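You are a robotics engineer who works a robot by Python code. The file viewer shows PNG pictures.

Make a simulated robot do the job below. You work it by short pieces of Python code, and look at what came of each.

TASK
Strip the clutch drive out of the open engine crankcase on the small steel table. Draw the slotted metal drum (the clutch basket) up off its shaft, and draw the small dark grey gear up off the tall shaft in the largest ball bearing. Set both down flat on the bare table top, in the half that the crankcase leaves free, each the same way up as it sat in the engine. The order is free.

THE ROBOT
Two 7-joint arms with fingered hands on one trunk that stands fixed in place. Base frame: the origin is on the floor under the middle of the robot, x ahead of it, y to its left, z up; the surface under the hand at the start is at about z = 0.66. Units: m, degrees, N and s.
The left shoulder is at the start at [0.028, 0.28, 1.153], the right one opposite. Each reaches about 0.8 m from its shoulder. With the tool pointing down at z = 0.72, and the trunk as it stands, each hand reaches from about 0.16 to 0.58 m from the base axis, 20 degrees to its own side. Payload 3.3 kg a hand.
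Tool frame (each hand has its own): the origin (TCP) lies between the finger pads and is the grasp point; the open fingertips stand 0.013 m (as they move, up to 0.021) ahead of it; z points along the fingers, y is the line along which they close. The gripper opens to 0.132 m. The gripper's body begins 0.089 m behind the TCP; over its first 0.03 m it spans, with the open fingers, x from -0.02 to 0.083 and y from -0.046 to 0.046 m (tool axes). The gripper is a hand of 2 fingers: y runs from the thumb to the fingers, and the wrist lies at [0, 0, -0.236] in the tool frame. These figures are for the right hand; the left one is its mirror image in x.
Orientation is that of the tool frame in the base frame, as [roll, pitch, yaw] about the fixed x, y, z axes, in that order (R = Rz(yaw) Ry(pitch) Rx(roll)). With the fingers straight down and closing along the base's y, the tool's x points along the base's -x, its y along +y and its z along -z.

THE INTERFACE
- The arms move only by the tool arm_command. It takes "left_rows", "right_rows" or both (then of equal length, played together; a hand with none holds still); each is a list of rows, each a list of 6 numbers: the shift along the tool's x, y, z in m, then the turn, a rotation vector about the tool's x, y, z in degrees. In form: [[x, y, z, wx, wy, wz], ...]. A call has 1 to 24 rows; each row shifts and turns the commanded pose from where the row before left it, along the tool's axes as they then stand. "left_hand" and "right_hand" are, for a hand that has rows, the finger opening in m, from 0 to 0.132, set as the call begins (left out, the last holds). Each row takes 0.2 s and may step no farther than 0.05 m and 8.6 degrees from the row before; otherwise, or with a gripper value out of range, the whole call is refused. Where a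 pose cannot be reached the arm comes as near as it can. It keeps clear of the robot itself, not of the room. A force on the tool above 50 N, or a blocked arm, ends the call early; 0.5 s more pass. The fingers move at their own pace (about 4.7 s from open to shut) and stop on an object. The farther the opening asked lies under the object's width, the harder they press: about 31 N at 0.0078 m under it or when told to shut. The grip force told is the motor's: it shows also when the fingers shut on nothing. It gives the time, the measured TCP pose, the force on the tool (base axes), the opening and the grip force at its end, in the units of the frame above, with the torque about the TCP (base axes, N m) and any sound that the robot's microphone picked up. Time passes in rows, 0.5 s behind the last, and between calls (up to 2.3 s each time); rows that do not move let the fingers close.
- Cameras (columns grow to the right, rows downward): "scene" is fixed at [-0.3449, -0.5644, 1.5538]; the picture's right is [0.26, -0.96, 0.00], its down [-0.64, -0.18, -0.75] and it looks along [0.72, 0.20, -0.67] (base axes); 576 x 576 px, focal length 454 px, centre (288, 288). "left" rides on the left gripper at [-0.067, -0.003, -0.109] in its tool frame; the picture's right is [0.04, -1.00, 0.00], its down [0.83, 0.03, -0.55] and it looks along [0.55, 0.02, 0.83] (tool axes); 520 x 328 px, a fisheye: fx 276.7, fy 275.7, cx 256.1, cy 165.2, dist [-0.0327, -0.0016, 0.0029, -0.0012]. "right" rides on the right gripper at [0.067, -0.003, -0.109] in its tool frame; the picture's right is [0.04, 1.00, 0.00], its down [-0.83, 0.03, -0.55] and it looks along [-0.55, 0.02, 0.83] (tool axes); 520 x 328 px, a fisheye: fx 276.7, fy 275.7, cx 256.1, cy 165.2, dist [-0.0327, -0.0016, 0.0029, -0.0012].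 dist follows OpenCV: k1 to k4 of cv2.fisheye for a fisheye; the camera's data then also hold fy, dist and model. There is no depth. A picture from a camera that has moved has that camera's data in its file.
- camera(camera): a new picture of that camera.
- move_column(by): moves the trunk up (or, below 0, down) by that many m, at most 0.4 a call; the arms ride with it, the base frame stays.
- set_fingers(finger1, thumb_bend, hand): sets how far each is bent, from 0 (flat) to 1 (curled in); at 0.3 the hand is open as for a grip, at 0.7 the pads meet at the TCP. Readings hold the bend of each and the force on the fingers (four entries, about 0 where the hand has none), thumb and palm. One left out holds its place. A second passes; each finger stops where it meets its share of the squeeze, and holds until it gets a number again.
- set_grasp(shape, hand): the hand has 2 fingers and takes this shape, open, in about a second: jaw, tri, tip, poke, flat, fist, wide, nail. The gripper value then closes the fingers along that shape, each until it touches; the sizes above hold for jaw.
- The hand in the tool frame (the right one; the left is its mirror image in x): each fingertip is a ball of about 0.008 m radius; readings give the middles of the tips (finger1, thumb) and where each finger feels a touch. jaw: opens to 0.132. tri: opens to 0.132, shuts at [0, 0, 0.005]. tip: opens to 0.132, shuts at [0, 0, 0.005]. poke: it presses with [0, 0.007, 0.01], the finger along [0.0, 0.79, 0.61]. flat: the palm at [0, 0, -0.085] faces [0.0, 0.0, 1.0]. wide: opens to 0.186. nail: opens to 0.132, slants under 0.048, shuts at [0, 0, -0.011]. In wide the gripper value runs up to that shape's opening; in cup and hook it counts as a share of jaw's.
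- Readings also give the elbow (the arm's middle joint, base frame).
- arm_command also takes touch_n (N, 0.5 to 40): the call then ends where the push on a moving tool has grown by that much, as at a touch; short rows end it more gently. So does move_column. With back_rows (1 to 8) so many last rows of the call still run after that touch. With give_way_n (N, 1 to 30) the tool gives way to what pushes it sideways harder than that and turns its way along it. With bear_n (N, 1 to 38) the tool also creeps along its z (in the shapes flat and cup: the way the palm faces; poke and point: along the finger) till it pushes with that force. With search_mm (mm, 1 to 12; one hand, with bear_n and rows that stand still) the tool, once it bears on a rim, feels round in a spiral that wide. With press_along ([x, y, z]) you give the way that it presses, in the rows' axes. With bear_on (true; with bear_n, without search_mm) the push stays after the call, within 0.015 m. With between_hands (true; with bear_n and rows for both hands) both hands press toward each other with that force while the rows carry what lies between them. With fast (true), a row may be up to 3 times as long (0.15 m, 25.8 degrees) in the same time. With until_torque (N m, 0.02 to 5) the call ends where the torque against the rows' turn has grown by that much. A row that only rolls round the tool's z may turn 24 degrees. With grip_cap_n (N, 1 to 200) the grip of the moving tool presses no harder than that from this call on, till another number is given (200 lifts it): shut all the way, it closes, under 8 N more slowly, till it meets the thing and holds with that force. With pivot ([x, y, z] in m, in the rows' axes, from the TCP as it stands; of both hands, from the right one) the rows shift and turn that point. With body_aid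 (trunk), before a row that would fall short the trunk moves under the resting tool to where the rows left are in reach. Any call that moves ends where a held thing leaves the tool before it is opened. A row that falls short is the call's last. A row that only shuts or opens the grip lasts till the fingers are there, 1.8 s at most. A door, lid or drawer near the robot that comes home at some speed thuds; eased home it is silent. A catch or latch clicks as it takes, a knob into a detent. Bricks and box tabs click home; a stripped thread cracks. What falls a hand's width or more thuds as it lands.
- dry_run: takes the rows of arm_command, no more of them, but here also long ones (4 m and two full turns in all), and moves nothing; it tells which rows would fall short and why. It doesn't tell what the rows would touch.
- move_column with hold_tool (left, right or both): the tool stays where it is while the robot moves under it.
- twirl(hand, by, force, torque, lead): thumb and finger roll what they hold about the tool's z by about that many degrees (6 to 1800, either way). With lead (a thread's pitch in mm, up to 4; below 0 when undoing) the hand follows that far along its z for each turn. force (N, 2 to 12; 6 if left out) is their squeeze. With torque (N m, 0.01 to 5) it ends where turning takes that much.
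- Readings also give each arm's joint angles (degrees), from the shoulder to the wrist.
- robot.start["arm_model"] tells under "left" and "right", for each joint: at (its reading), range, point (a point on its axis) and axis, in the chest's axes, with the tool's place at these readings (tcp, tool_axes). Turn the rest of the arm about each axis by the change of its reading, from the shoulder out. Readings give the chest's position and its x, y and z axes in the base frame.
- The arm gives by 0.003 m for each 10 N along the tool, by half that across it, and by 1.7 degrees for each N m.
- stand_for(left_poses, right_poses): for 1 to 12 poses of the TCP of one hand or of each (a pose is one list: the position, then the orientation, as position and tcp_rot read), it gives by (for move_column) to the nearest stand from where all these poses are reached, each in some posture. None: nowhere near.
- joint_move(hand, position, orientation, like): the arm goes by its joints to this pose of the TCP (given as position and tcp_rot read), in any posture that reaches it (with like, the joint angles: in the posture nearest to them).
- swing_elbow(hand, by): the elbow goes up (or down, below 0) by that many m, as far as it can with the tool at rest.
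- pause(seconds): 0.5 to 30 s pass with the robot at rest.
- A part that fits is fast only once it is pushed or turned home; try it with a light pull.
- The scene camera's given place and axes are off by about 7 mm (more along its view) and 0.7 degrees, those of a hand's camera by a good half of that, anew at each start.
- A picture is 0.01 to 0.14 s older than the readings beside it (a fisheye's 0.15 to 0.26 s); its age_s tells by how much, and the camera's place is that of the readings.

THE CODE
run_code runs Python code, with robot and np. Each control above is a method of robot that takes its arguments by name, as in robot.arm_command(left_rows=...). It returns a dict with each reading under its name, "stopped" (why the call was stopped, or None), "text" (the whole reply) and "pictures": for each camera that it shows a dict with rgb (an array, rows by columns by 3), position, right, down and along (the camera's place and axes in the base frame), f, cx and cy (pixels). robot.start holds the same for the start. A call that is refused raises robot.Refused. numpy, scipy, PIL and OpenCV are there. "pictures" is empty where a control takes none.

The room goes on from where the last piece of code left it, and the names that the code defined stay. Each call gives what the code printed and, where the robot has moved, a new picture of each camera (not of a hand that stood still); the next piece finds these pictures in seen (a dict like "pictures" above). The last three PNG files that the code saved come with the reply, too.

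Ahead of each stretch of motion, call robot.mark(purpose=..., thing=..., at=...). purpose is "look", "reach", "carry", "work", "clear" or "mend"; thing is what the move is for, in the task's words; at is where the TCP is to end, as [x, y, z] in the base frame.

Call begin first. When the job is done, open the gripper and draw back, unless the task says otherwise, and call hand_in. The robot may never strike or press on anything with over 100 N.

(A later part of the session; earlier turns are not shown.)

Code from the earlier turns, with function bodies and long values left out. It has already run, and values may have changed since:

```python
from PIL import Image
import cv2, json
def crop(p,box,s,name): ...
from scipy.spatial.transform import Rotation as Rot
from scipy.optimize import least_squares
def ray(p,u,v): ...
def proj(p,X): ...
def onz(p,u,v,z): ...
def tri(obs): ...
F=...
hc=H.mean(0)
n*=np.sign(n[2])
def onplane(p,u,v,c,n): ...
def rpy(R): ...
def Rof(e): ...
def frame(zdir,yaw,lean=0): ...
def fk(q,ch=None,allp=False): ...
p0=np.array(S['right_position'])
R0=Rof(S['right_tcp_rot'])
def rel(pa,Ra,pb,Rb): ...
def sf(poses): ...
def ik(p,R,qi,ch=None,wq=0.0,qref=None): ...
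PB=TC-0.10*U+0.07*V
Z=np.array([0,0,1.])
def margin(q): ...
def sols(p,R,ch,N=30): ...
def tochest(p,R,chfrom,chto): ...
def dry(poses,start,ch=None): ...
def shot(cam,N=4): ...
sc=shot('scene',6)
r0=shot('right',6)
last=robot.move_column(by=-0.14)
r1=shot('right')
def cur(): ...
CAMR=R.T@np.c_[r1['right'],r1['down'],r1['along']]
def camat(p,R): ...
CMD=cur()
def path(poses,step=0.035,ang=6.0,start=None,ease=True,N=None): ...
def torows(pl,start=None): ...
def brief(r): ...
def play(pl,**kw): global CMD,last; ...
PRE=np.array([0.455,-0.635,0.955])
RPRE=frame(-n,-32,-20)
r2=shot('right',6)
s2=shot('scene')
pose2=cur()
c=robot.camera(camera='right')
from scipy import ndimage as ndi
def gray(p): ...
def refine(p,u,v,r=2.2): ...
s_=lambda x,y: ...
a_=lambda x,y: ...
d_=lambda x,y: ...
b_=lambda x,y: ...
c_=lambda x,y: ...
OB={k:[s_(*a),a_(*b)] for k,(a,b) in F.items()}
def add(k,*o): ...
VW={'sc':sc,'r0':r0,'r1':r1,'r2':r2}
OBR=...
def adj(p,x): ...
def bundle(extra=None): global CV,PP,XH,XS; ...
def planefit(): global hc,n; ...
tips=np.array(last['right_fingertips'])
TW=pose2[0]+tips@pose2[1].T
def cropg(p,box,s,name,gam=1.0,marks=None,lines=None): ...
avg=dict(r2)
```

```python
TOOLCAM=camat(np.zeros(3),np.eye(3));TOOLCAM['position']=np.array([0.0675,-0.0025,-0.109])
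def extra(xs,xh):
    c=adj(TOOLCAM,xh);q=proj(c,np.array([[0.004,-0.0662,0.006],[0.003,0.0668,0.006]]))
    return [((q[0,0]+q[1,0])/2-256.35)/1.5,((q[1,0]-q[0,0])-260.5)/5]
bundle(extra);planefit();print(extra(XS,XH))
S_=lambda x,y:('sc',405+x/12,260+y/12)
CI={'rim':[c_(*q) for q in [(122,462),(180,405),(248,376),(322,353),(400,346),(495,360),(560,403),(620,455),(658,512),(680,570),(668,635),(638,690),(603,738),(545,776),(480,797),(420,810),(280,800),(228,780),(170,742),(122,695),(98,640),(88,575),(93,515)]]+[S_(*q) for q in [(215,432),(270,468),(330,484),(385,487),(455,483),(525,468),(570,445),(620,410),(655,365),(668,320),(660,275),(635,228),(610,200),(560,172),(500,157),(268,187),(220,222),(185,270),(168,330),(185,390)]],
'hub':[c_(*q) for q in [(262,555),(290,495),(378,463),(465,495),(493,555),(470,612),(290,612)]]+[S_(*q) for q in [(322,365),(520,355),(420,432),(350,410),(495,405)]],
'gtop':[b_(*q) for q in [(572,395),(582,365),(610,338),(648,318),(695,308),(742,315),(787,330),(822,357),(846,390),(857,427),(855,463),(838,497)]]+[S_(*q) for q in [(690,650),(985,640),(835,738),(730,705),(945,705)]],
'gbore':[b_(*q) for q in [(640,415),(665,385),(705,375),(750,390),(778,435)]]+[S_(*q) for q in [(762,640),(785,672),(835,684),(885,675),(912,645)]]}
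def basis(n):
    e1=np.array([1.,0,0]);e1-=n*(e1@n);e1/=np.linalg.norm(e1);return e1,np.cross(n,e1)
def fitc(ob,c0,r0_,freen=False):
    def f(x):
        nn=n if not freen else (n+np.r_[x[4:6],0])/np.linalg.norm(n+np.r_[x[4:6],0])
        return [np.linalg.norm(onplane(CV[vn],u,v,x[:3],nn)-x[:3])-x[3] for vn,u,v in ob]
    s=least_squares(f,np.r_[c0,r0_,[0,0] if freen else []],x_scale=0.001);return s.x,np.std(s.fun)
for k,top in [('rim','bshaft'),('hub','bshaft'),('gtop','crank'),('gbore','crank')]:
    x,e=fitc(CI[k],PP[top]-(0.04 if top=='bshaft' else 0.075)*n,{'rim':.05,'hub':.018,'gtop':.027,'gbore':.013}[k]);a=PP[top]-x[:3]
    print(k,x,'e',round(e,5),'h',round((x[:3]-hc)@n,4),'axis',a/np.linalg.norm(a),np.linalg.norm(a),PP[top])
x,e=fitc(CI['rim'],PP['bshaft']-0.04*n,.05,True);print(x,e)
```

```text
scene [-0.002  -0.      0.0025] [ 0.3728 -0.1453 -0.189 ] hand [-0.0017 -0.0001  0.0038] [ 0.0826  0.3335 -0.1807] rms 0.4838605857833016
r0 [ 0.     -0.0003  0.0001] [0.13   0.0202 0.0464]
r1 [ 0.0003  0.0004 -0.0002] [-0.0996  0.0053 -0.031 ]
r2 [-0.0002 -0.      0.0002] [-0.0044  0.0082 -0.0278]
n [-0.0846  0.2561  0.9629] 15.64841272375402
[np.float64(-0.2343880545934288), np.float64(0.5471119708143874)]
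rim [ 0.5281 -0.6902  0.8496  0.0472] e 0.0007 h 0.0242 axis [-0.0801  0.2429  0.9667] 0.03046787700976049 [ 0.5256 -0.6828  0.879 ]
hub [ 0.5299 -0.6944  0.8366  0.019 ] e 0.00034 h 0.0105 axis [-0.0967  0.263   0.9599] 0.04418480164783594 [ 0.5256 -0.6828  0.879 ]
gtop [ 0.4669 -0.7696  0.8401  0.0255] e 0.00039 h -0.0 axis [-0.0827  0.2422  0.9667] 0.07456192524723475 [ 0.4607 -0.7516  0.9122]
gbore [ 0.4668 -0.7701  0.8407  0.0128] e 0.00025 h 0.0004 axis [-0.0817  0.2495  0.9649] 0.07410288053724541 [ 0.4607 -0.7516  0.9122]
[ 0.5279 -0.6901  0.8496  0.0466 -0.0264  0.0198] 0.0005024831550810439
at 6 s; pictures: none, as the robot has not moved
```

```python
n=np.array([-0.084,0.254,0.9635]);n/=np.linalg.norm(n);e1,e2=basis(n)
B0=np.array([0.5281,-0.6902,0.8496]);B0=B0-n*((B0-hc)@n);G0=np.array([0.4668,-0.7699,0.8404]);G0=G0-n*((G0-hc)@n)
def circ(c,h,r,nn=None):
    nn=n if nn is None else nn;a,b=basis(nn)
    t=np.linspace(0,2*np.pi,73)[:,None];return c+h*nn+r*(np.cos(t)*a+np.sin(t)*b)
def loc(X,c): d=X-c;return np.array([d@e1,d@e2,d@n])
def pol(X,c): l=loc(X,c);return round(float(np.hypot(l[0],l[1])),4),round(float(np.degrees(np.arctan2(l[1],l[0]))),1),round(float(l[2]),4)
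print('rim seg ends',[pol(onplane(CV['r2'],*c_(*q)[1:],B0+0.0242*n,n),B0)[1] for q in [(120,465),(250,376),(320,353),(497,360),(558,402),(660,514),(680,568),(637,692),(605,737),(478,798),(424,810),(277,800),(230,781),(120,693),(98,642),(93,512)]])
for k in ['crank','kick','bal','h9','h10']: print(k,'from B',pol(PP[k],B0))
for k in ['bshaft','kick','bal','w1','w2','w4','m1','m2','h7','h8','h6']: print(k,'from G',pol(PP[k],G0))
print('shoulder dir',pol(np.array([0.043,-0.28,1.013]),B0),pol(np.array([0.043,-0.28,1.013]),G0))
L=[(circ(B0,0.0242,0.0485),(255,0,0)),(circ(B0,-0.006,0.0485),(0,255,0)),(circ(B0,-0.012,0.052),(0,128,255)),(circ(B0,-0.006,0.019),(0,255,0)),
(circ(G0,0,0.0257),(255,0,0)),(circ(G0,-0.010,0.0257),(0,255,0)),(circ(G0,-0.016,0.034),(0,128,255))]
cropg(CV['r2'],(135,15,345,150),6.5,'a.png',0.7,lines=L);cropg(CV['sc'],(405,260,505,340),12,'b.png',0.8,lines=L);
cropg(CV['r2'],(140,20,230,110),12,'c.png',0.6);
```

```text
rim seg ends [-153.8, 174.7, 161.5, 131.5, 118.0, 86.0, 72.5, 39.3, 25.4, -6.7, -18.8, -50.3, -61.4, -94.3, -108.5, -141.5]
crank from B (0.0984, -130.1, 0.0746)
kick from B (0.1154, 100.5, 0.1041)
bal from B (0.1779, -130.4, 0.0255)
h9 from B (0.0891, -61.4, -0.0001)
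h10 from B (0.0852, -8.5, -0.0001)
bshaft from G (0.0979, 49.5, 0.0546)
kick from G (0.193, 77.3, 0.1041)
bal from G (0.0798, -130.5, 0.0255)
w1 from G (0.0685, 144.1, -0.0156)
w2 from G (0.059, 159.9, -0.0155)
w4 from G (0.056, 133.6, -0.0135)
m1 from G (0.0501, -88.3, -0.0178)
m2 from G (0.049, 12.1, -0.0216)
h7 from G (0.0884, -87.2, 0.0001)
h8 from G (0.0886, -33.3, 0.0002)
h6 from G (0.0946, -169.0, 0.0)
shoulder dir (0.5821, 142.4, 0.3266) (0.5856, 132.8, 0.3266)
at 6 s; pictures: a.png, b.png, c.png
```

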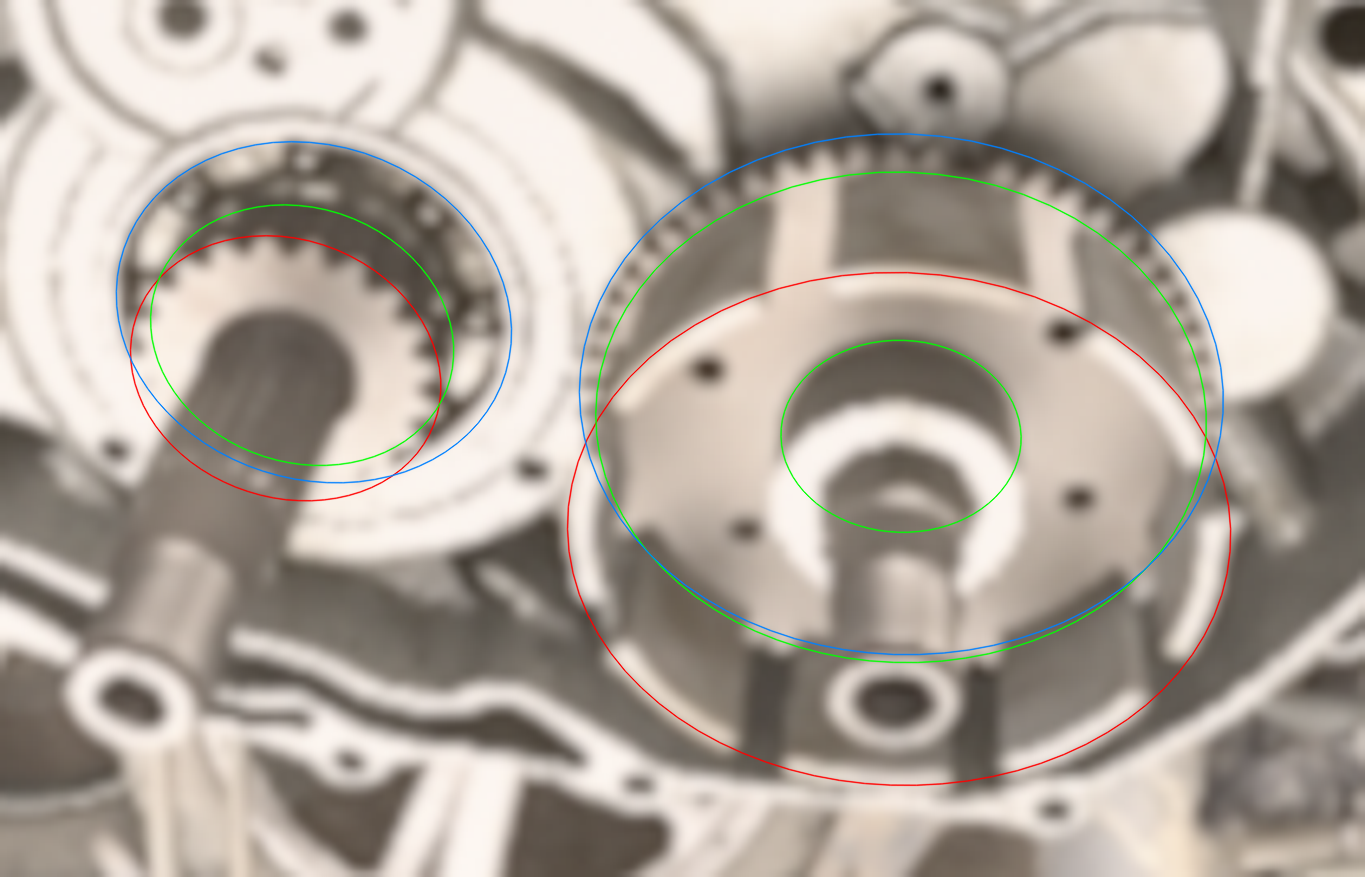

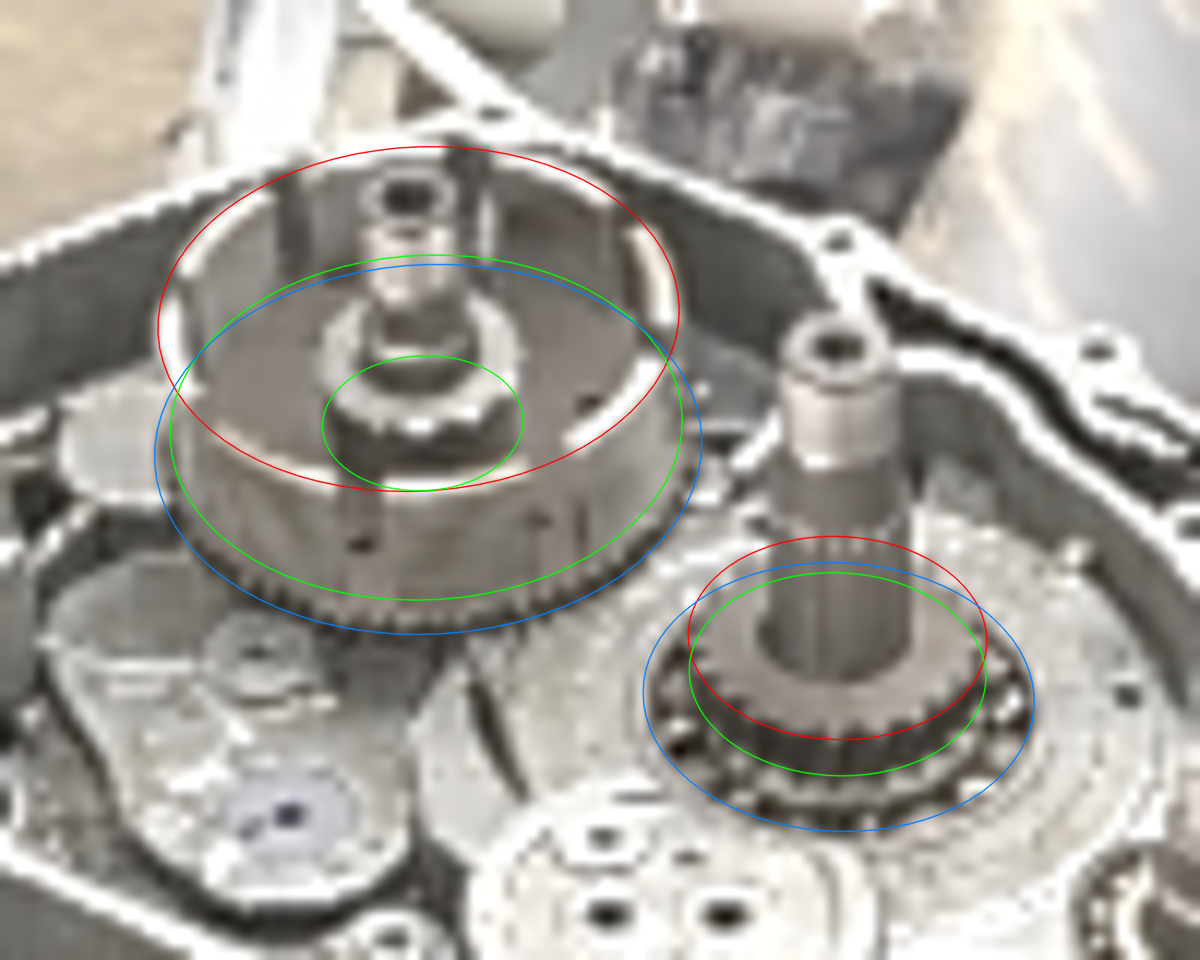

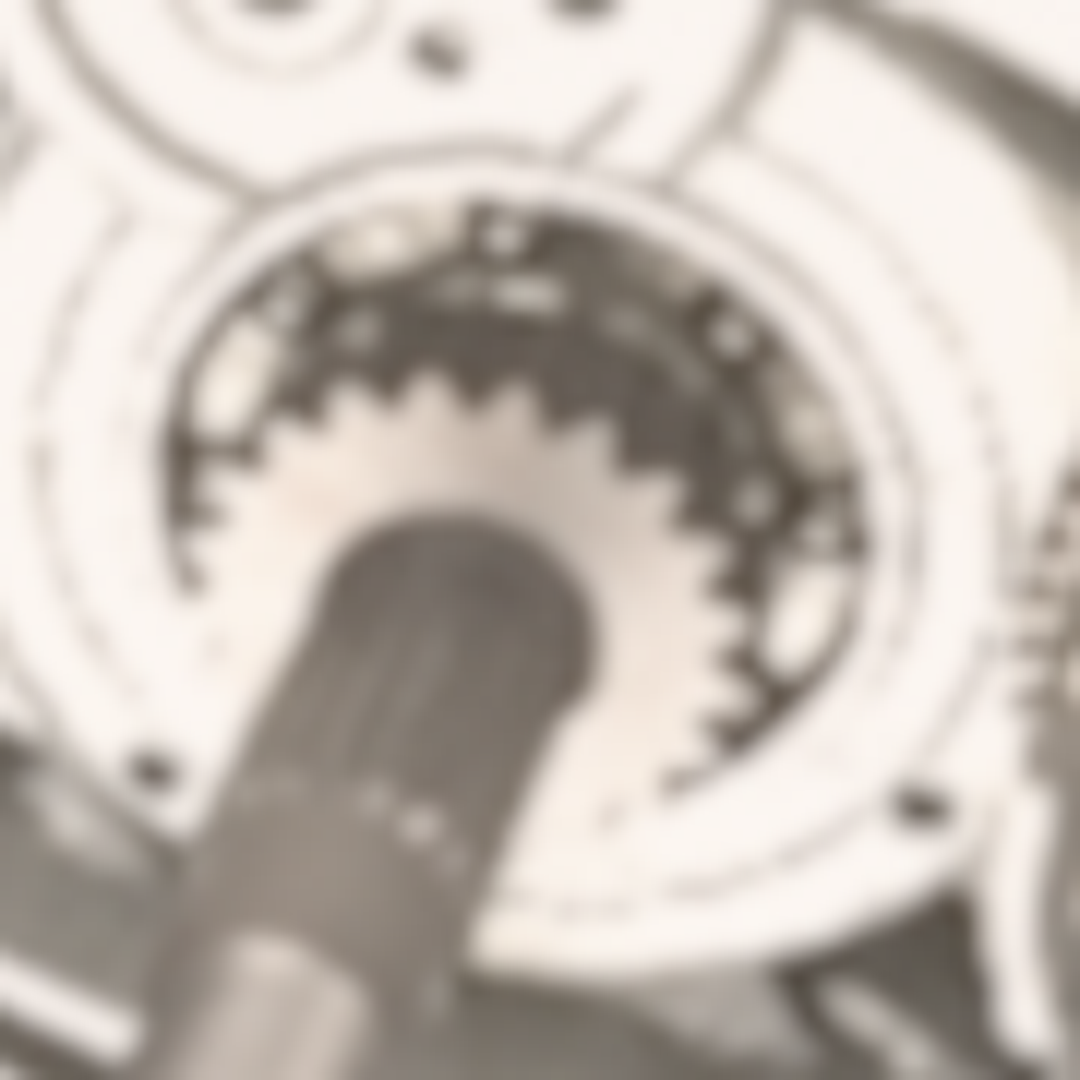

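```python
tc=adj(TOOLCAM,XH);ex=np.array([1.,0,0])
for nm,(u,v),x in [('th disc c',(94.6,147.3),.011),('th disc out',(78.5,153),.011),('th2 c',(84.3,194.3),.015),('th2 out',(61.7,203),.012),('f disc',(417.8,160.5),.009),('f disc out',(432,167),.009),('f2',(431.5,207.5),.011),('f2 out',(451,216),.011),('th tip',(113,124.7),0),('f tip',(400,137),0)]:
    print(nm,onplane(tc,u,v,x*ex,ex))
def gframe(ang,lean,nn=None):
    nn=n if nn is None else nn;a,b=basis(nn)
    y=np.cos(np.radians(ang))*a+np.sin(np.radians(ang))*b;z=-nn
    return np.c_[np.cross(y,z),y,z]@Rot.from_euler('y',-lean,degrees=True).as_matrix()
Fb=gframe(56,0);print('now in basket frame',Fb.T@(cur()[0]-B0),'crank',Fb.T@(PP['crank']-B0),'kick',Fb.T@(PP['kick']-B0))
import re
def cmdpose():
    # commanded pose, as dry_run's fingertips tell it
    def tp(row):
        t=robot.dry_run(right_rows=[row])['text'];return np.array(json.loads(re.search(r'\(base frame\): (\[\[.*\]\])',t).group(1)))
    tips=np.array(last['right_fingertips']);A=[];Bq=[]
    for d in [(1.3,.01,0),(-1.3,0,.02),(0,1.31,.0),(.013,-1.3,0),(0,.017,1.32),(.011,0,-1.3)]:
        A+=list(tips+d);Bq+=list(tp(list(d)+[0,0,0]))
    A=np.array(A);Bq=np.array(Bq);R=Rot.align_vectors(Bq-Bq.mean(0),A-A.mean(0))[0].as_matrix()
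    return Bq.mean(0)-R@A.mean(0),R
cp=cmdpose();print(cp[0],rpy(cp[1]),CMD[0],rpy(CMD[1]),cur()[0])
for lean in [18,20,22,24,27]:
    RB=gframe(56,lean);RP=gframe(50,lean,Z);g=B0+0.01*n-0.009*RB[:,2]
    print(lean,dry([(g+0.035*n,RB),(g,RB),(g+0.085*n,RB),(g+0.13*n,RB),(PB+0.28*Z,RP),(PB+0.025*Z,RP)],cp))
```

```text
th disc c [ 0.011  -0.0716 -0.0137]
th disc out [ 0.011  -0.0778 -0.0188]
th2 c [ 0.015  -0.0551 -0.0494]
th2 out [ 0.012  -0.0652 -0.0516]
f disc [ 0.009   0.0745 -0.011 ]
f disc out [ 0.009   0.0805 -0.0161]
f2 [ 0.011   0.0606 -0.0461]
f2 out [ 0.011   0.0675 -0.0512]
th tip [ 0.     -0.0869  0.0322]
f tip [0.     0.0888 0.0314]
now in basket frame [ 0.0676 -0.0117 -0.1511] crank [ 0.0104 -0.0979 -0.0746] kick [ 0.0809  0.0824 -0.1041]
[ 0.455  -0.6334  0.9581] [-165.77     30.881   153.0398] [ 0.455 -0.635  0.955] [-165.8516   30.7961  152.8909] [ 0.4551 -0.6321  0.9596]
18 every row is in reach
20 every row is in reach
22 every row is in reach
24 every row is in reach
27 every row is in reach
at 6 s; pictures: scene
```

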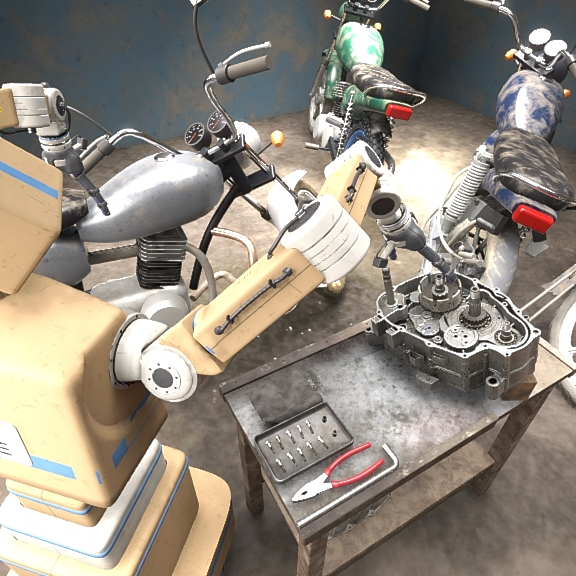

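```python
CMD=cp
RB=gframe(56,22);gB=B0+0.010*n-0.009*RB[:,2]
robot.mark(purpose='reach',thing='clutch basket',at=gB.tolist())
pl=path([(gB+0.08*n+0.018*Fb[:,0],RB),(gB+0.030*n,RB)],step=0.018);print(len(pl))
play(pl,right_hand=0.114)
r3=shot('right',6);s3=shot('scene');pose3=cur();print(cmdpose()[0],CMD[0])
L=[(circ(B0,0.0242,0.0485),(255,0,0)),(circ(B0,-0.006,0.0485),(0,255,0)),(circ(G0,0,0.0257),(255,0,0)),(circ(B0,0.0547,0.007),(255,0,0))]
cropg(adj(r3,XH),(0,0,520,240),2.8,'a.png',0.8,lines=L);cropg(adj(s3,XS),(370,220,520,360),7,'b.png',0.8);
```

```text
9
t 7.9 stopped None
   position [0.5245, -0.6835, 0.8719]
   tcp_rot [-168.6, 33.7, 152.1]
   contact_force [-0.5, 0.4, 0.1]
   torque [0.04, -0.01, 0.0]
   finger_gap 0.1138
   finger_force 0.0
   finger forces [0.0, 0.0, 0.0, 0.0, 0.0, 0.0]
   fingertips [[0.0001, 0.0653, 0.0063], [0.0001, -0.066, 0.0039]]
   joint angles [-37.5, 134.1, 15.9, 62.8, -49.2, 13.0, 46.1]
   chest [0.0265, -0.0019, 1.0134]
  > right_bend: [0.35, 0.37]
  > right joints allow a turn about the tool's z of: [150.0, -240.0]
   err [ 0.0012 -0.0012 -0.0003] [-0.1383  0.0395 -0.0515]
[ 0.523  -0.6827  0.8722] [ 0.5233 -0.6823  0.8722]
at 8 s; pictures: scene, right, a.png, b.png
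```

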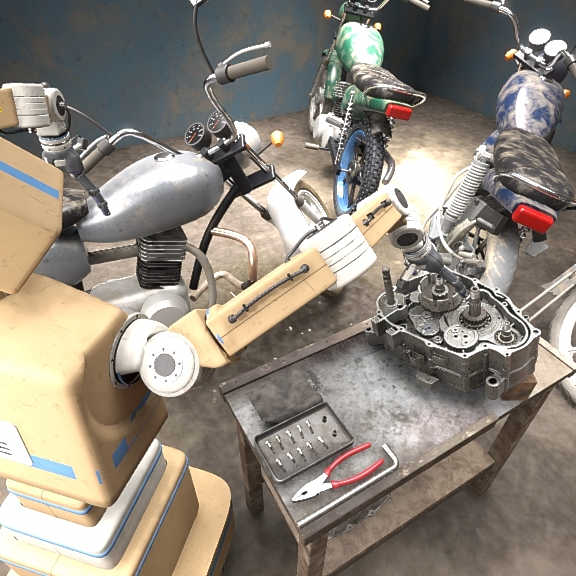

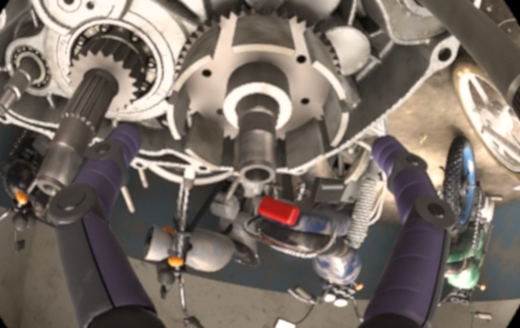

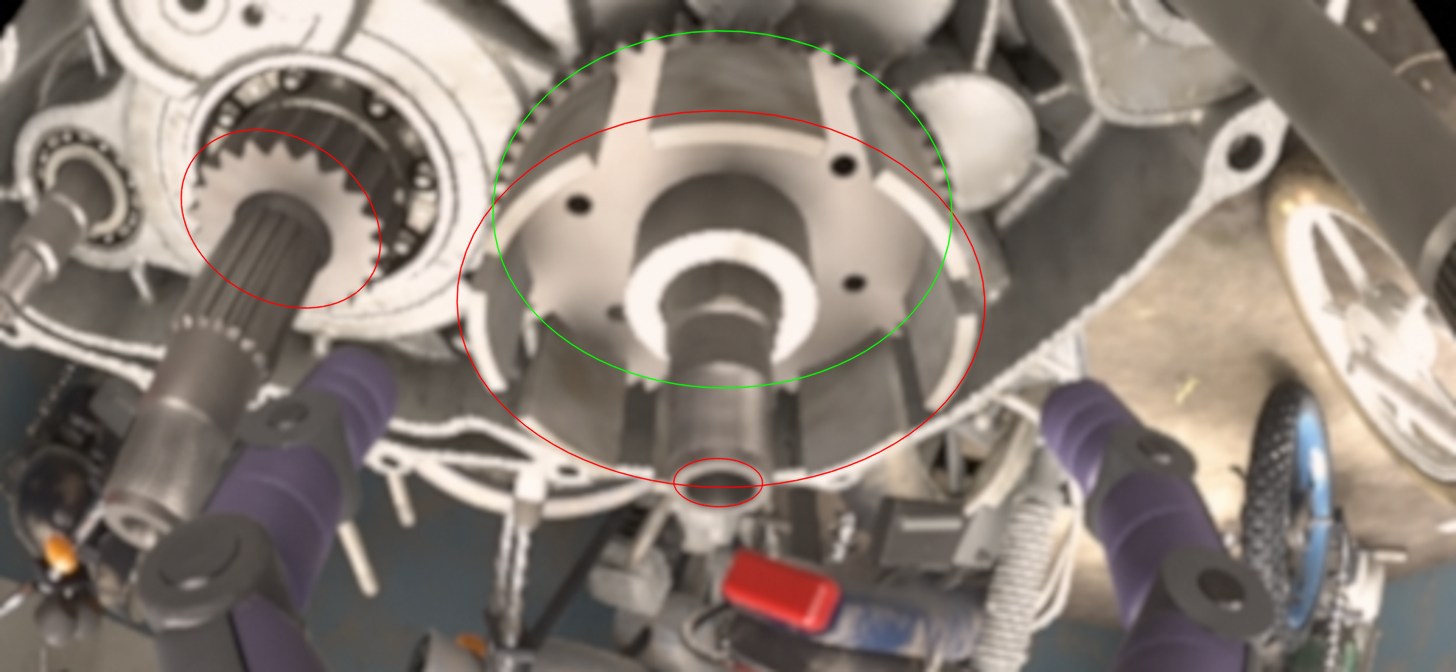

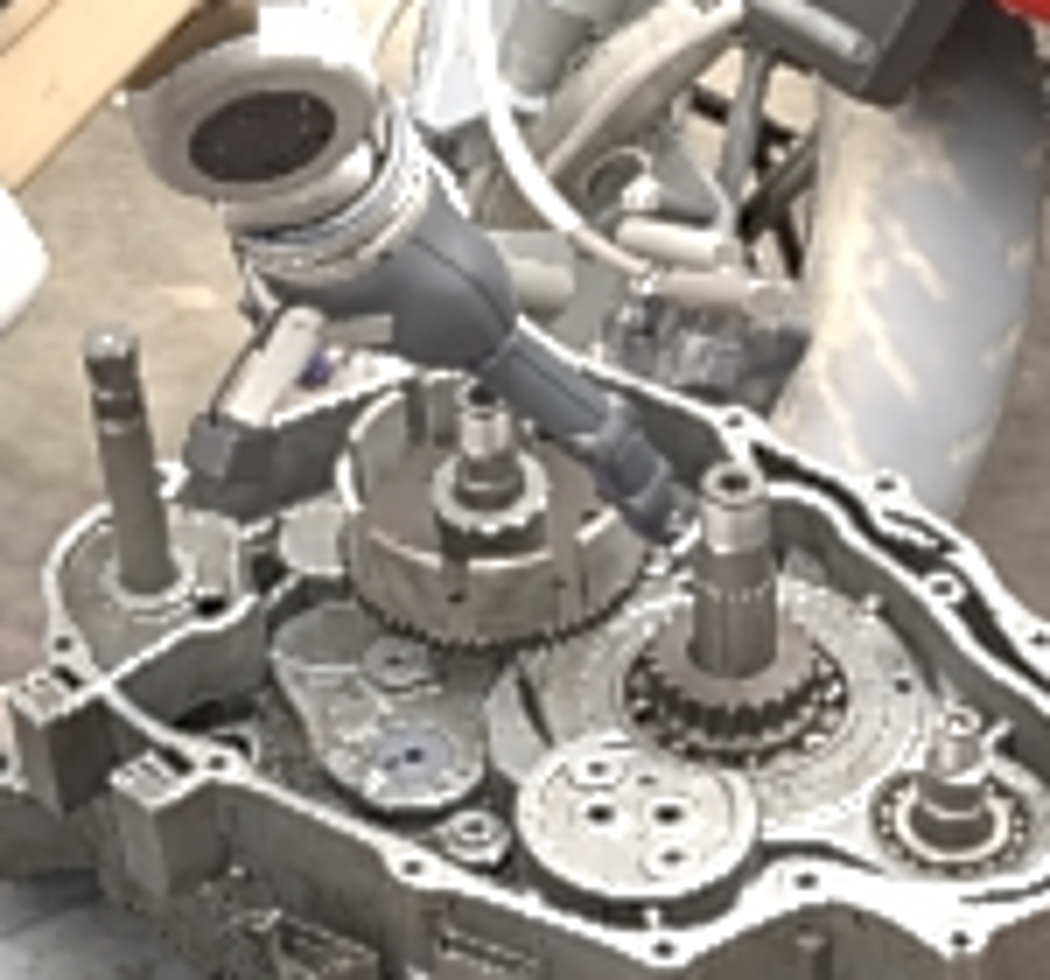

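```python
print(r3['position'],camat(*pose3)['position'],camat(*CMD)['position'])
cropg(r3,(0,0,210,200),5,'a.png');cropg(r3,(150,0,460,200),4.5,'b.png');
```

```text
[ 0.431  -0.6117  0.9236] [ 0.4311 -0.6124  0.9237] [ 0.4301 -0.6109  0.9238]
at 8 s; pictures: a.png, b.png
```

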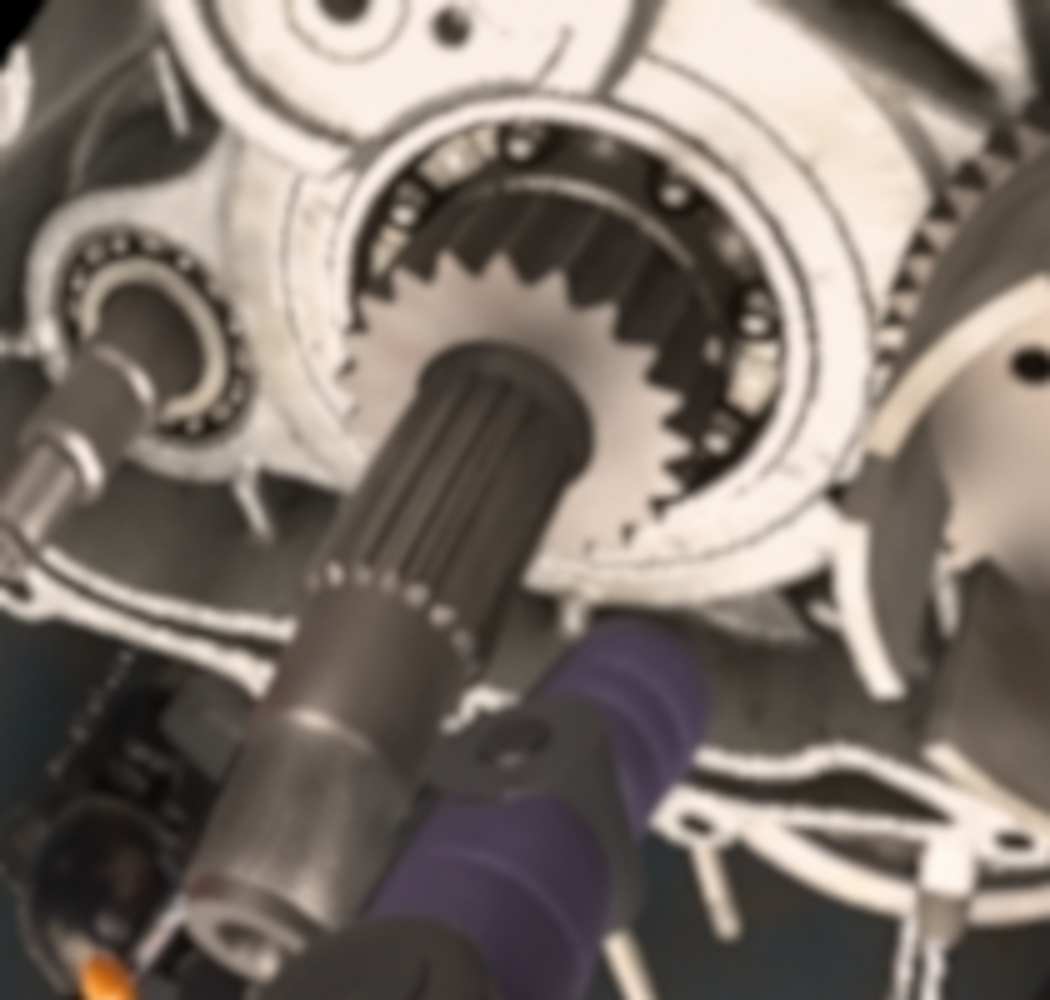

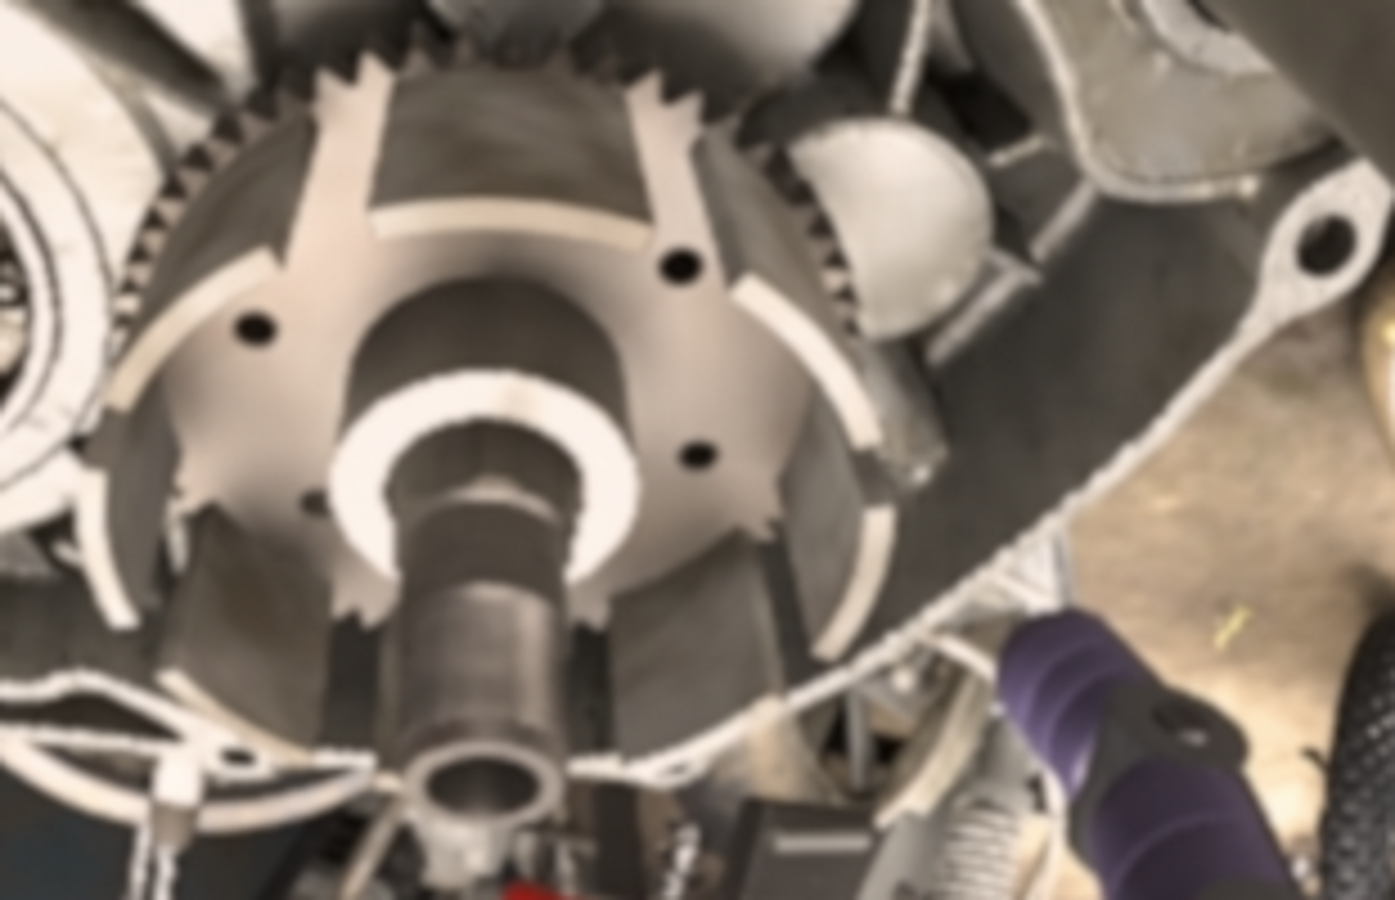

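```python
VW['r3']=r3
e_=lambda x,y:('r3',x/5,y/5); f_=lambda x,y:('r3',150+x/4.5,y/4.5)
def addr(k,*o): OBR.setdefault(k,[]).extend(o)
addr('crank',e_(254,936));addr('bshaft',f_(483,785));addr('h8',e_(697,824));addr('h9',e_(1013,839));addr('h10',f_(672,769));addr('w4',e_(452,25))
addr('b1',f_(255,329),c_(203,430));addr('b2',f_(681,266),c_(532,396),S_(361,544));addr('b3',f_(697,455),c_(546,549))
addr('h12',f_(1327,245),d_(822,890))
bundle(extra);planefit()
for k in ['crank','bshaft','h8','h9','h10','w4','b1','b2','b3','h12']: print(k,PP[k],round((PP[k]-hc)@n,4),[(vn,np.round(proj(CV[vn],PP[k])[0]-[u,v],1).tolist()) for vn,u,v in OBR[k]])
print(proj(CV['r3'],np.array([PP['w2'],PP['w4'],PP['h3'],PP['bal']]))*5)
```

```text
scene [-0.0037  0.0011 -0.0012] [ 0.5528  0.0093 -0.2491] hand [-0.001   0.0009  0.0038] [-0.1413  0.101  -0.252 ] rms 2.3490656183917498
r0 [ 0.0001 -0.0004  0.    ] [0.1704 0.0214 0.044 ]
r1 [ 0.0001  0.0003 -0.0001] [-0.0877  0.017  -0.0308]
r2 [-0.0004  0.0007  0.001 ] [-0.0839  0.1081 -0.0249]
r3 [ 0.0002 -0.0005 -0.0004] [ 0.0302 -0.1882 -0.0054]
n [-0.0808  0.2568  0.9631] 15.61497906172957
crank [ 0.4636 -0.7547  0.9126] 0.074 [('sc', [0.3, 0.5]), ('r0', [0.2, -0.1]), ('r2', [0.0, -0.9]), ('r1', [-0.2, 0.3]), ('r3', [0.1, 0.2])]
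bshaft [ 0.5309 -0.6856  0.8785] 0.0535 [('r2', [0.5, 0.0]), ('sc', [0.1, 0.2]), ('r3', [-0.1, 0.0])]
h8 [ 0.5446 -0.819   0.8595] -0.0002 [('r2', [0.2, -0.3]), ('sc', [0.1, 0.1]), ('r3', [-0.0, 0.2])]
h9 [ 0.5771 -0.7745  0.8499] -0.0006 [('r2', [-0.0, -0.4]), ('sc', [0.1, 0.3]), ('r3', [0.1, 0.3])]
h10 [ 0.6195 -0.7094  0.8367] -0.0001 [('r2', [0.2, 0.0]), ('sc', [-0.1, -0.0]), ('r3', [-0.1, -0.0])]
w4 [ 0.4272 -0.7351  0.823 ] -0.0044 [('r2', [-5.4, 0.6]), ('sc', [-0.1, -1.3]), ('r1', [-2.8, 0.6]), ('r0', [-1.7, -0.4]), ('r3', [0.5, -9.4])]
b1 [ 0.512  -0.7243  0.8185] -0.0128 [('r3', [-0.0, -0.0]), ('r2', [0.0, 0.1])]
b2 [ 0.5842 -0.7032  0.744 ] -0.0849 [('r3', [-0.4, -0.5]), ('r2', [2.2, 1.6]), ('sc', [0.0, -0.2])]
b3 [ 0.5625 -0.6828  0.813 ] -0.0114 [('r3', [0.1, -0.0]), ('r2', [-0.1, 0.0])]
h12 [ 0.5531 -0.5874  0.7985] -0.0002 [('r3', [0.0, 0.0]), ('r1', [-0.0, -0.0])]
[[340.8878  -9.4267]
 [454.3698 -22.125 ]
 [ 13.6209 584.4172]
 [ -2.259  553.7335]]
at 8 s; pictures: none, as the robot has not moved
```

```python
OBR['w4'].pop();OBR['b2'].pop();addr('w5',e_(452,25),b_(698,146),d_(199,533))
bundle(extra);planefit()
for k in ['crank','bshaft','h8','h9','h10','w5','b1','b2','b3','h12']: print(k,PP[k],round((PP[k]-hc)@n,4),[(vn,np.round(proj(CV[vn],PP[k])[0]-[u,v],1).tolist()) for vn,u,v in OBR[k]])
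CI['rim']+=[f_(*q) for q in [(115,402),(180,325),(270,262),(375,225),(500,213),(648,238),(742,288),(815,360),(868,440),(880,510),(868,580),(822,655),(775,705),(300,755),(168,680),(125,622),(97,550),(93,475)]]
CI['hub']+=[f_(*q) for q in [(330,488),(375,405),(484,371),(595,405),(639,488),(600,562),(365,560)]]
CI['gtop']+=[e_(*q) for q in [(340,375),(342,335),(360,298),(396,266),(446,251),(503,252),(563,272),(617,303),(658,345),(683,394),(691,444),(685,488)]]
CI['gbore']+=[e_(*q) for q in [(420,380),(445,350),(490,340),(545,362),(582,402),(592,445)]]
CF={}
for k,top in [('rim','bshaft'),('hub','bshaft'),('gtop','crank'),('gbore','crank')]:
    x,e=fitc(CI[k],PP[top]-(0.04 if top=='bshaft' else 0.075)*n,{'rim':.05,'hub':.018,'gtop':.027,'gbore':.013}[k]);a=PP[top]-x[:3];CF[k]=x
    print(k,x,'e',round(e,5),'h',round((x[:3]-hc)@n,4),'axis',a/np.linalg.norm(a),np.linalg.norm(a),PP[top])
print('old',B0+0.0242*n,G0,'shift in frame',Fb.T@(CF['rim'][:3]-B0-0.0242*n))
```

```text
scene [-0.0026  0.0013 -0.0008] [ 0.529  -0.0768 -0.3014] hand [-0.0014  0.0011  0.0036] [-0.0779  0.2612 -0.2314] rms 0.5060515331121167
r0 [ 0.     -0.0003  0.    ] [0.1299 0.0048 0.0339]
r1 [ 0.0002  0.0004 -0.0001] [-0.1082  0.0156 -0.0369]
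r2 [-0.      0.0003  0.0017] [-0.0972  0.048   0.0304]
r3 [-0.0001 -0.0003 -0.0005] [ 0.0706 -0.0354 -0.0468]
n [-0.0865  0.2582  0.9622] 15.798464343676155
crank [ 0.4635 -0.7535  0.9128] 0.0747 [('sc', [0.1, 0.2]), ('r0', [0.1, -0.1]), ('r2', [-0.0, -0.5]), ('r1', [-0.4, 0.6]), ('r3', [0.1, 0.1])]
bshaft [ 0.5294 -0.6844  0.8794] 0.0547 [('r2', [0.1, 0.0]), ('sc', [0.0, 0.1]), ('r3', [-0.1, -0.0])]
h8 [ 0.5445 -0.8178  0.8595] -0.0002 [('r2', [0.1, -0.0]), ('sc', [0.1, -0.0]), ('r3', [-0.1, 0.0])]
h9 [ 0.5766 -0.7733  0.8501] -0.0005 [('r2', [-0.0, -0.2]), ('sc', [0.1, 0.2]), ('r3', [0.1, 0.2])]
h10 [ 0.618  -0.7081  0.8374] 0.0005 [('r2', [0.2, 0.1]), ('sc', [-0.1, -0.1]), ('r3', [-0.2, -0.1])]
w5 [ 0.4307 -0.7526  0.8144] -0.0169 [('r3', [0.0, -0.0]), ('r2', [0.1, 0.0]), ('r1', [-0.2, -0.0])]
b1 [ 0.5097 -0.7209  0.8216] -0.0086 [('r3', [-0.0, -0.1]), ('r2', [0.1, 0.2])]
b2 [ 0.5338 -0.673   0.8042] -0.0151 [('r3', [0.1, -0.1]), ('r2', [-0.1, 0.2])]
b3 [ 0.5612 -0.6818  0.8141] -0.0102 [('r3', [0.1, -0.1]), ('r2', [-0.3, 0.1])]
h12 [ 0.5535 -0.5867  0.7979] -0.0006 [('r3', [-0.0, -0.0]), ('r1', [0.0, 0.0])]
rim [ 0.5318 -0.692   0.85    0.0474] e 0.00076 h 0.0243 axis [-0.0782  0.2512  0.9648] 0.030454333291583473 [ 0.5294 -0.6844  0.8794]
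hub [ 0.5331 -0.6958  0.8379  0.0192] e 0.00043 h 0.0115 axis [-0.0851  0.2642  0.9607] 0.04323629166027832 [ 0.5294 -0.6844  0.8794]
gtop [ 0.4699 -0.7715  0.841   0.0257] e 0.00034 h 0.0004 axis [-0.0862  0.2426  0.9663] 0.07426066932842704 [ 0.4635 -0.7535  0.9128]
gbore [ 0.4697 -0.772   0.8415  0.0128] e 0.00027 h 0.0008 axis [-0.0839  0.2505  0.9645] 0.07389333662814124 [ 0.4635 -0.7535  0.9128]
old [ 0.528  -0.6901  0.8496] [ 0.4668 -0.77    0.8402] shift in frame [-0.0042  0.0004  0.0004]
at 8 s; pictures: none, as the robot has not moved
```

```python
TIPOBS=[([0,-0.0746,0.0048],(111.9,139.3)),([0.0003,0.0742,0.0054],(400.4,150.9)),([0,-0.066,0.0039],(127,138.3)),([0,0.0653,0.0063],(386,149.3))]
def extra(xs,xh):
    c=adj(TOOLCAM,xh);q=proj(c,np.array([a for a,b in TIPOBS]))
    return ((q-np.array([b for a,b in TIPOBS]))/1.0).ravel()
def withpose(p,pose):
    c=dict(p);M=pose[1]@CAMR;c.update(position=pose[0]+pose[1]@TOOLCAM['position'],right=M[:,0],down=M[:,1],along=M[:,2]);return c
print([ (P_[1].T@(r['position']-P_[0])) for r,P_ in [(r0,(p0,R0)),(r2,pose2),(r3,pose3)]])
TOOLCAM['position']=np.array([0.0672,-0.0027,-0.109])
cp3=cmdpose()
VW['r2']=withpose(r2,cp);VW['r3']=withpose(r3,cp3)
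def refit():
    global CF
    bundle(extra);planefit();print(extra(XS,XH))
    CF={}
    for k,top in [('rim','bshaft'),('hub','bshaft'),('gtop','crank'),('gbore','crank')]:
        x,e=fitc(CI[k],PP[top]-(0.04 if top=='bshaft' else 0.075)*n,{'rim':.05,'hub':.018,'gtop':.027,'gbore':.013}[k]);a=PP[top]-x[:3];CF[k]=x
        print(k,x,'e',round(e,5),'h',round((x[:3]-hc)@n,4),'axis',a/np.linalg.norm(a),np.linalg.norm(a),PP[top])
refit()
print('shift in frame',Fb.T@(CF['rim'][:3]-B0-0.0242*n))
tips=np.array(last['right_fingertips'])
cropg(adj(s3,XS),(400,250,490,310),12,'a.png',0.7,marks=[(cp3[0]+tips@cp3[1].T,(255,0,0))]);
cropg(adj(s2,XS),(380,235,470,295),12,'b.png',0.7,marks=[(cp[0]+np.array([a for a,b in TIPOBS[:2]])@cp[1].T,(255,0,0))]);
```

```text
[array([ 0.0671, -0.002 , -0.1092]), array([ 0.0686, -0.0026, -0.1092]), array([ 0.068 , -0.0019, -0.1093])]
scene [-0.0014 -0.0015  0.0028] [ 0.4153  0.0089 -0.4237] hand [-0.0018  0.0036  0.0042] [ 0.0474  0.049  -0.3176] rms 0.4923212801108838
r0 [-0.0001 -0.0004  0.0001] [ 0.1501 -0.0023  0.0754]
r1 [ 0.0001  0.0002 -0.0003] [-0.0879 -0.0547  0.0006]
r2 [ 0.0002  0.0002 -0.    ] [-0.0166  0.0292  0.0703]
r3 [-0.0001 -0.0002  0.0002] [ 0.0114  0.0377 -0.1146]
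n [-0.0874  0.2631  0.9608] 16.093970769457187
[ 0.7346  0.1466  0.1356 -0.5689 -0.7252  2.1682 -0.2796 -0.3812]
rim [ 0.5313 -0.6933  0.8526  0.047 ] e 0.00073 h 0.0244 axis [-0.085   0.2608  0.9617] 0.030705431795194596 [ 0.5287 -0.6853  0.8822]
hub [ 0.5326 -0.6971  0.8406  0.0191] e 0.00045 h 0.0117 axis [-0.0898  0.2721  0.9581] 0.04338346108785189 [ 0.5287 -0.6853  0.8822]
gtop [ 0.4697 -0.7723  0.8441  0.0256] e 0.00036 h 0.0008 axis [-0.0839  0.2478  0.9652] 0.0739679924340877 [ 0.4635 -0.754   0.9155]
gbore [ 0.4695 -0.7728  0.8445  0.0128] e 0.0003 h 0.0011 axis [-0.0813  0.2559  0.9633] 0.07369827540058851 [ 0.4635 -0.754   0.9155]
shift in frame [-0.0051 -0.0014 -0.0019]
at 8 s; pictures: scene, a.png, b.png
```

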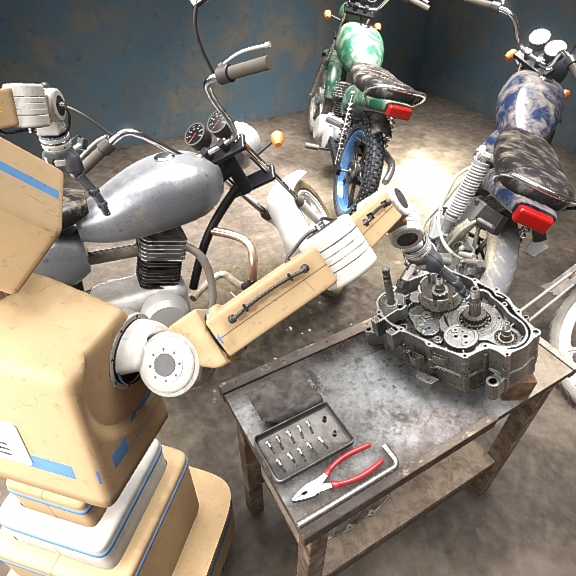

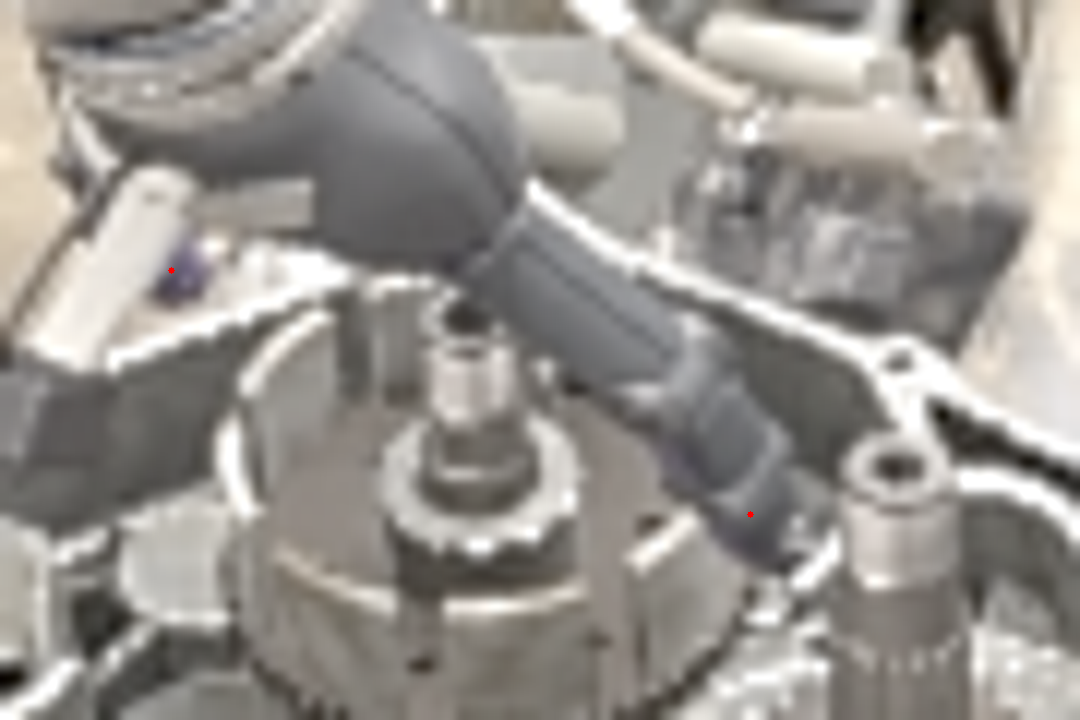

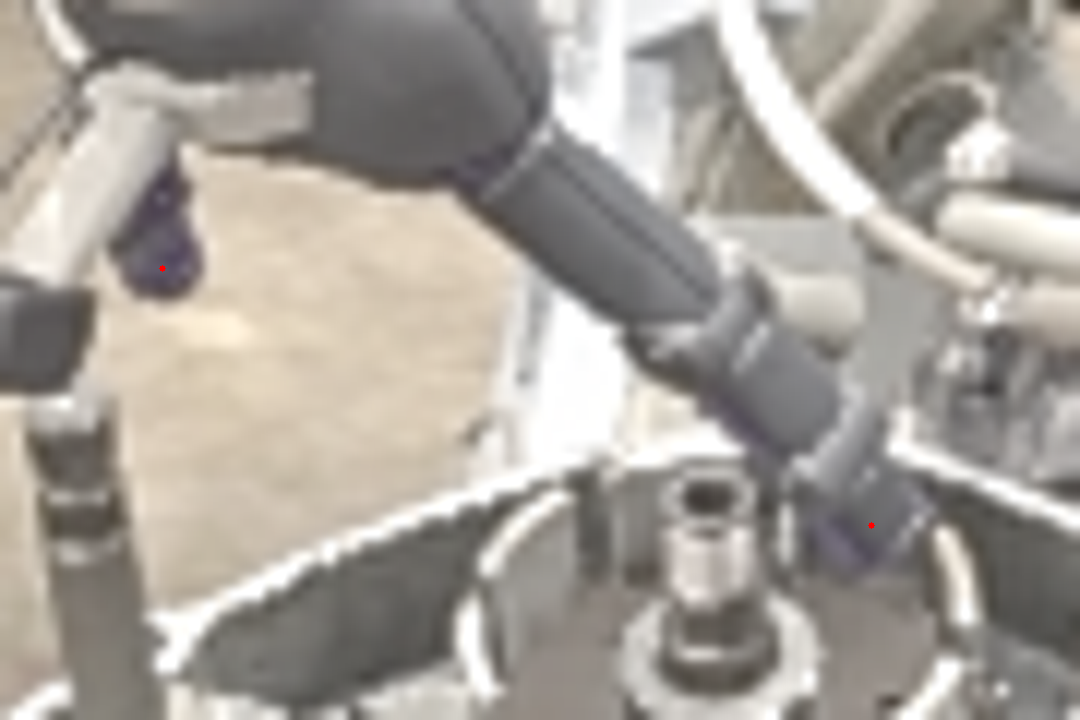

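```python
n=np.array([-0.086,0.260,0.962]);n/=np.linalg.norm(n);e1,e2=basis(n)
B0=CF['rim'][:3]-0.0244*n;G0=(CF['gtop'][:3]+CF['gbore'][:3])/2
CMD=cp3
RB=gframe(56,22);gB=B0+0.010*n-0.0053*RB[:,2]
print(gB,dry([(gB,RB),(gB+0.09*n,RB)],CMD))
robot.mark(purpose='reach',thing='clutch basket',at=gB.tolist())
play(path([(gB,RB)],step=0.008),touch_n=8)
if not last['stopped']:
    play([CMD]*4,right_hand=0.085)
r4=shot('right',4);cp4=cmdpose()
L=[(circ(B0,0.0244,0.0485),(255,0,0)),(circ(B0,0.0117,0.0191),(0,255,0)),(circ(G0,0,0.0257),(255,0,0)),(circ(B0,0.055,0.007),(255,0,0))]
cropg(adj(withpose(r4,cp4),XH),(0,0,520,280),2.8,'a.png',0.8,lines=L);
```

```text
[ 0.5305 -0.6947  0.8431] every row is in reach
t 9.8 stopped None
   position [0.532, -0.6948, 0.8412]
   tcp_rot [-168.1, 33.9, 152.3]
   contact_force [1.0, -0.8, 0.5]
   torque [-0.01, -0.03, -0.03]
   finger_gap 0.1138
   finger_force 0.0
   finger forces [0.1, 0.0, 0.0, 0.0, 0.0, 0.1]
   fingertips [[0.0001, 0.0653, 0.0063], [0.0001, -0.066, 0.0039]]
   joint angles [-43.6, 133.6, 16.5, 59.4, -45.0, 12.6, 46.5]
   chest [0.0266, -0.0019, 1.0134]
  > right_bend: [0.35, 0.37]
  > right joints allow a turn about the tool's z of: [150.0, -240.0]
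   err [ 0.0015 -0.0001 -0.0019] [ 0.048   0.102  -0.0598]
t 11.7 stopped None
   position [0.5317, -0.693, 0.8418]
   tcp_rot [-168.2, 33.8, 152.6]
   contact_force [2.2, 1.7, -0.6]
   torque [0.04, 0.01, 0.08]
   finger_gap 0.0884
   finger_force 12.1
   finger forces [11.6, 0.0, 0.0, 0.0, 8.8, 0.0]
   fingertips [[0.0002, 0.0512, 0.0047], [0.0, -0.0549, 0.005]]
   joint angles [-43.5, 133.5, 16.5, 59.5, -44.9, 12.6, 46.4]
   chest [0.0282, -0.0014, 1.0124]
  > right_mean force: [0.66, 1.27, -0.05]
  > right_bend: [0.44, 0.43]
  > right_touch: [[-0.0012, 0.0467, 0.0057], [-0.0011, -0.0485, 0.0035]]
  > right joints allow a turn about the tool's z of: [150.0, -240.0]
   err [ 0.0012  0.0017 -0.0013] [-0.2193  0.149  -0.3239]
at 12 s; pictures: scene, right, a.png
```

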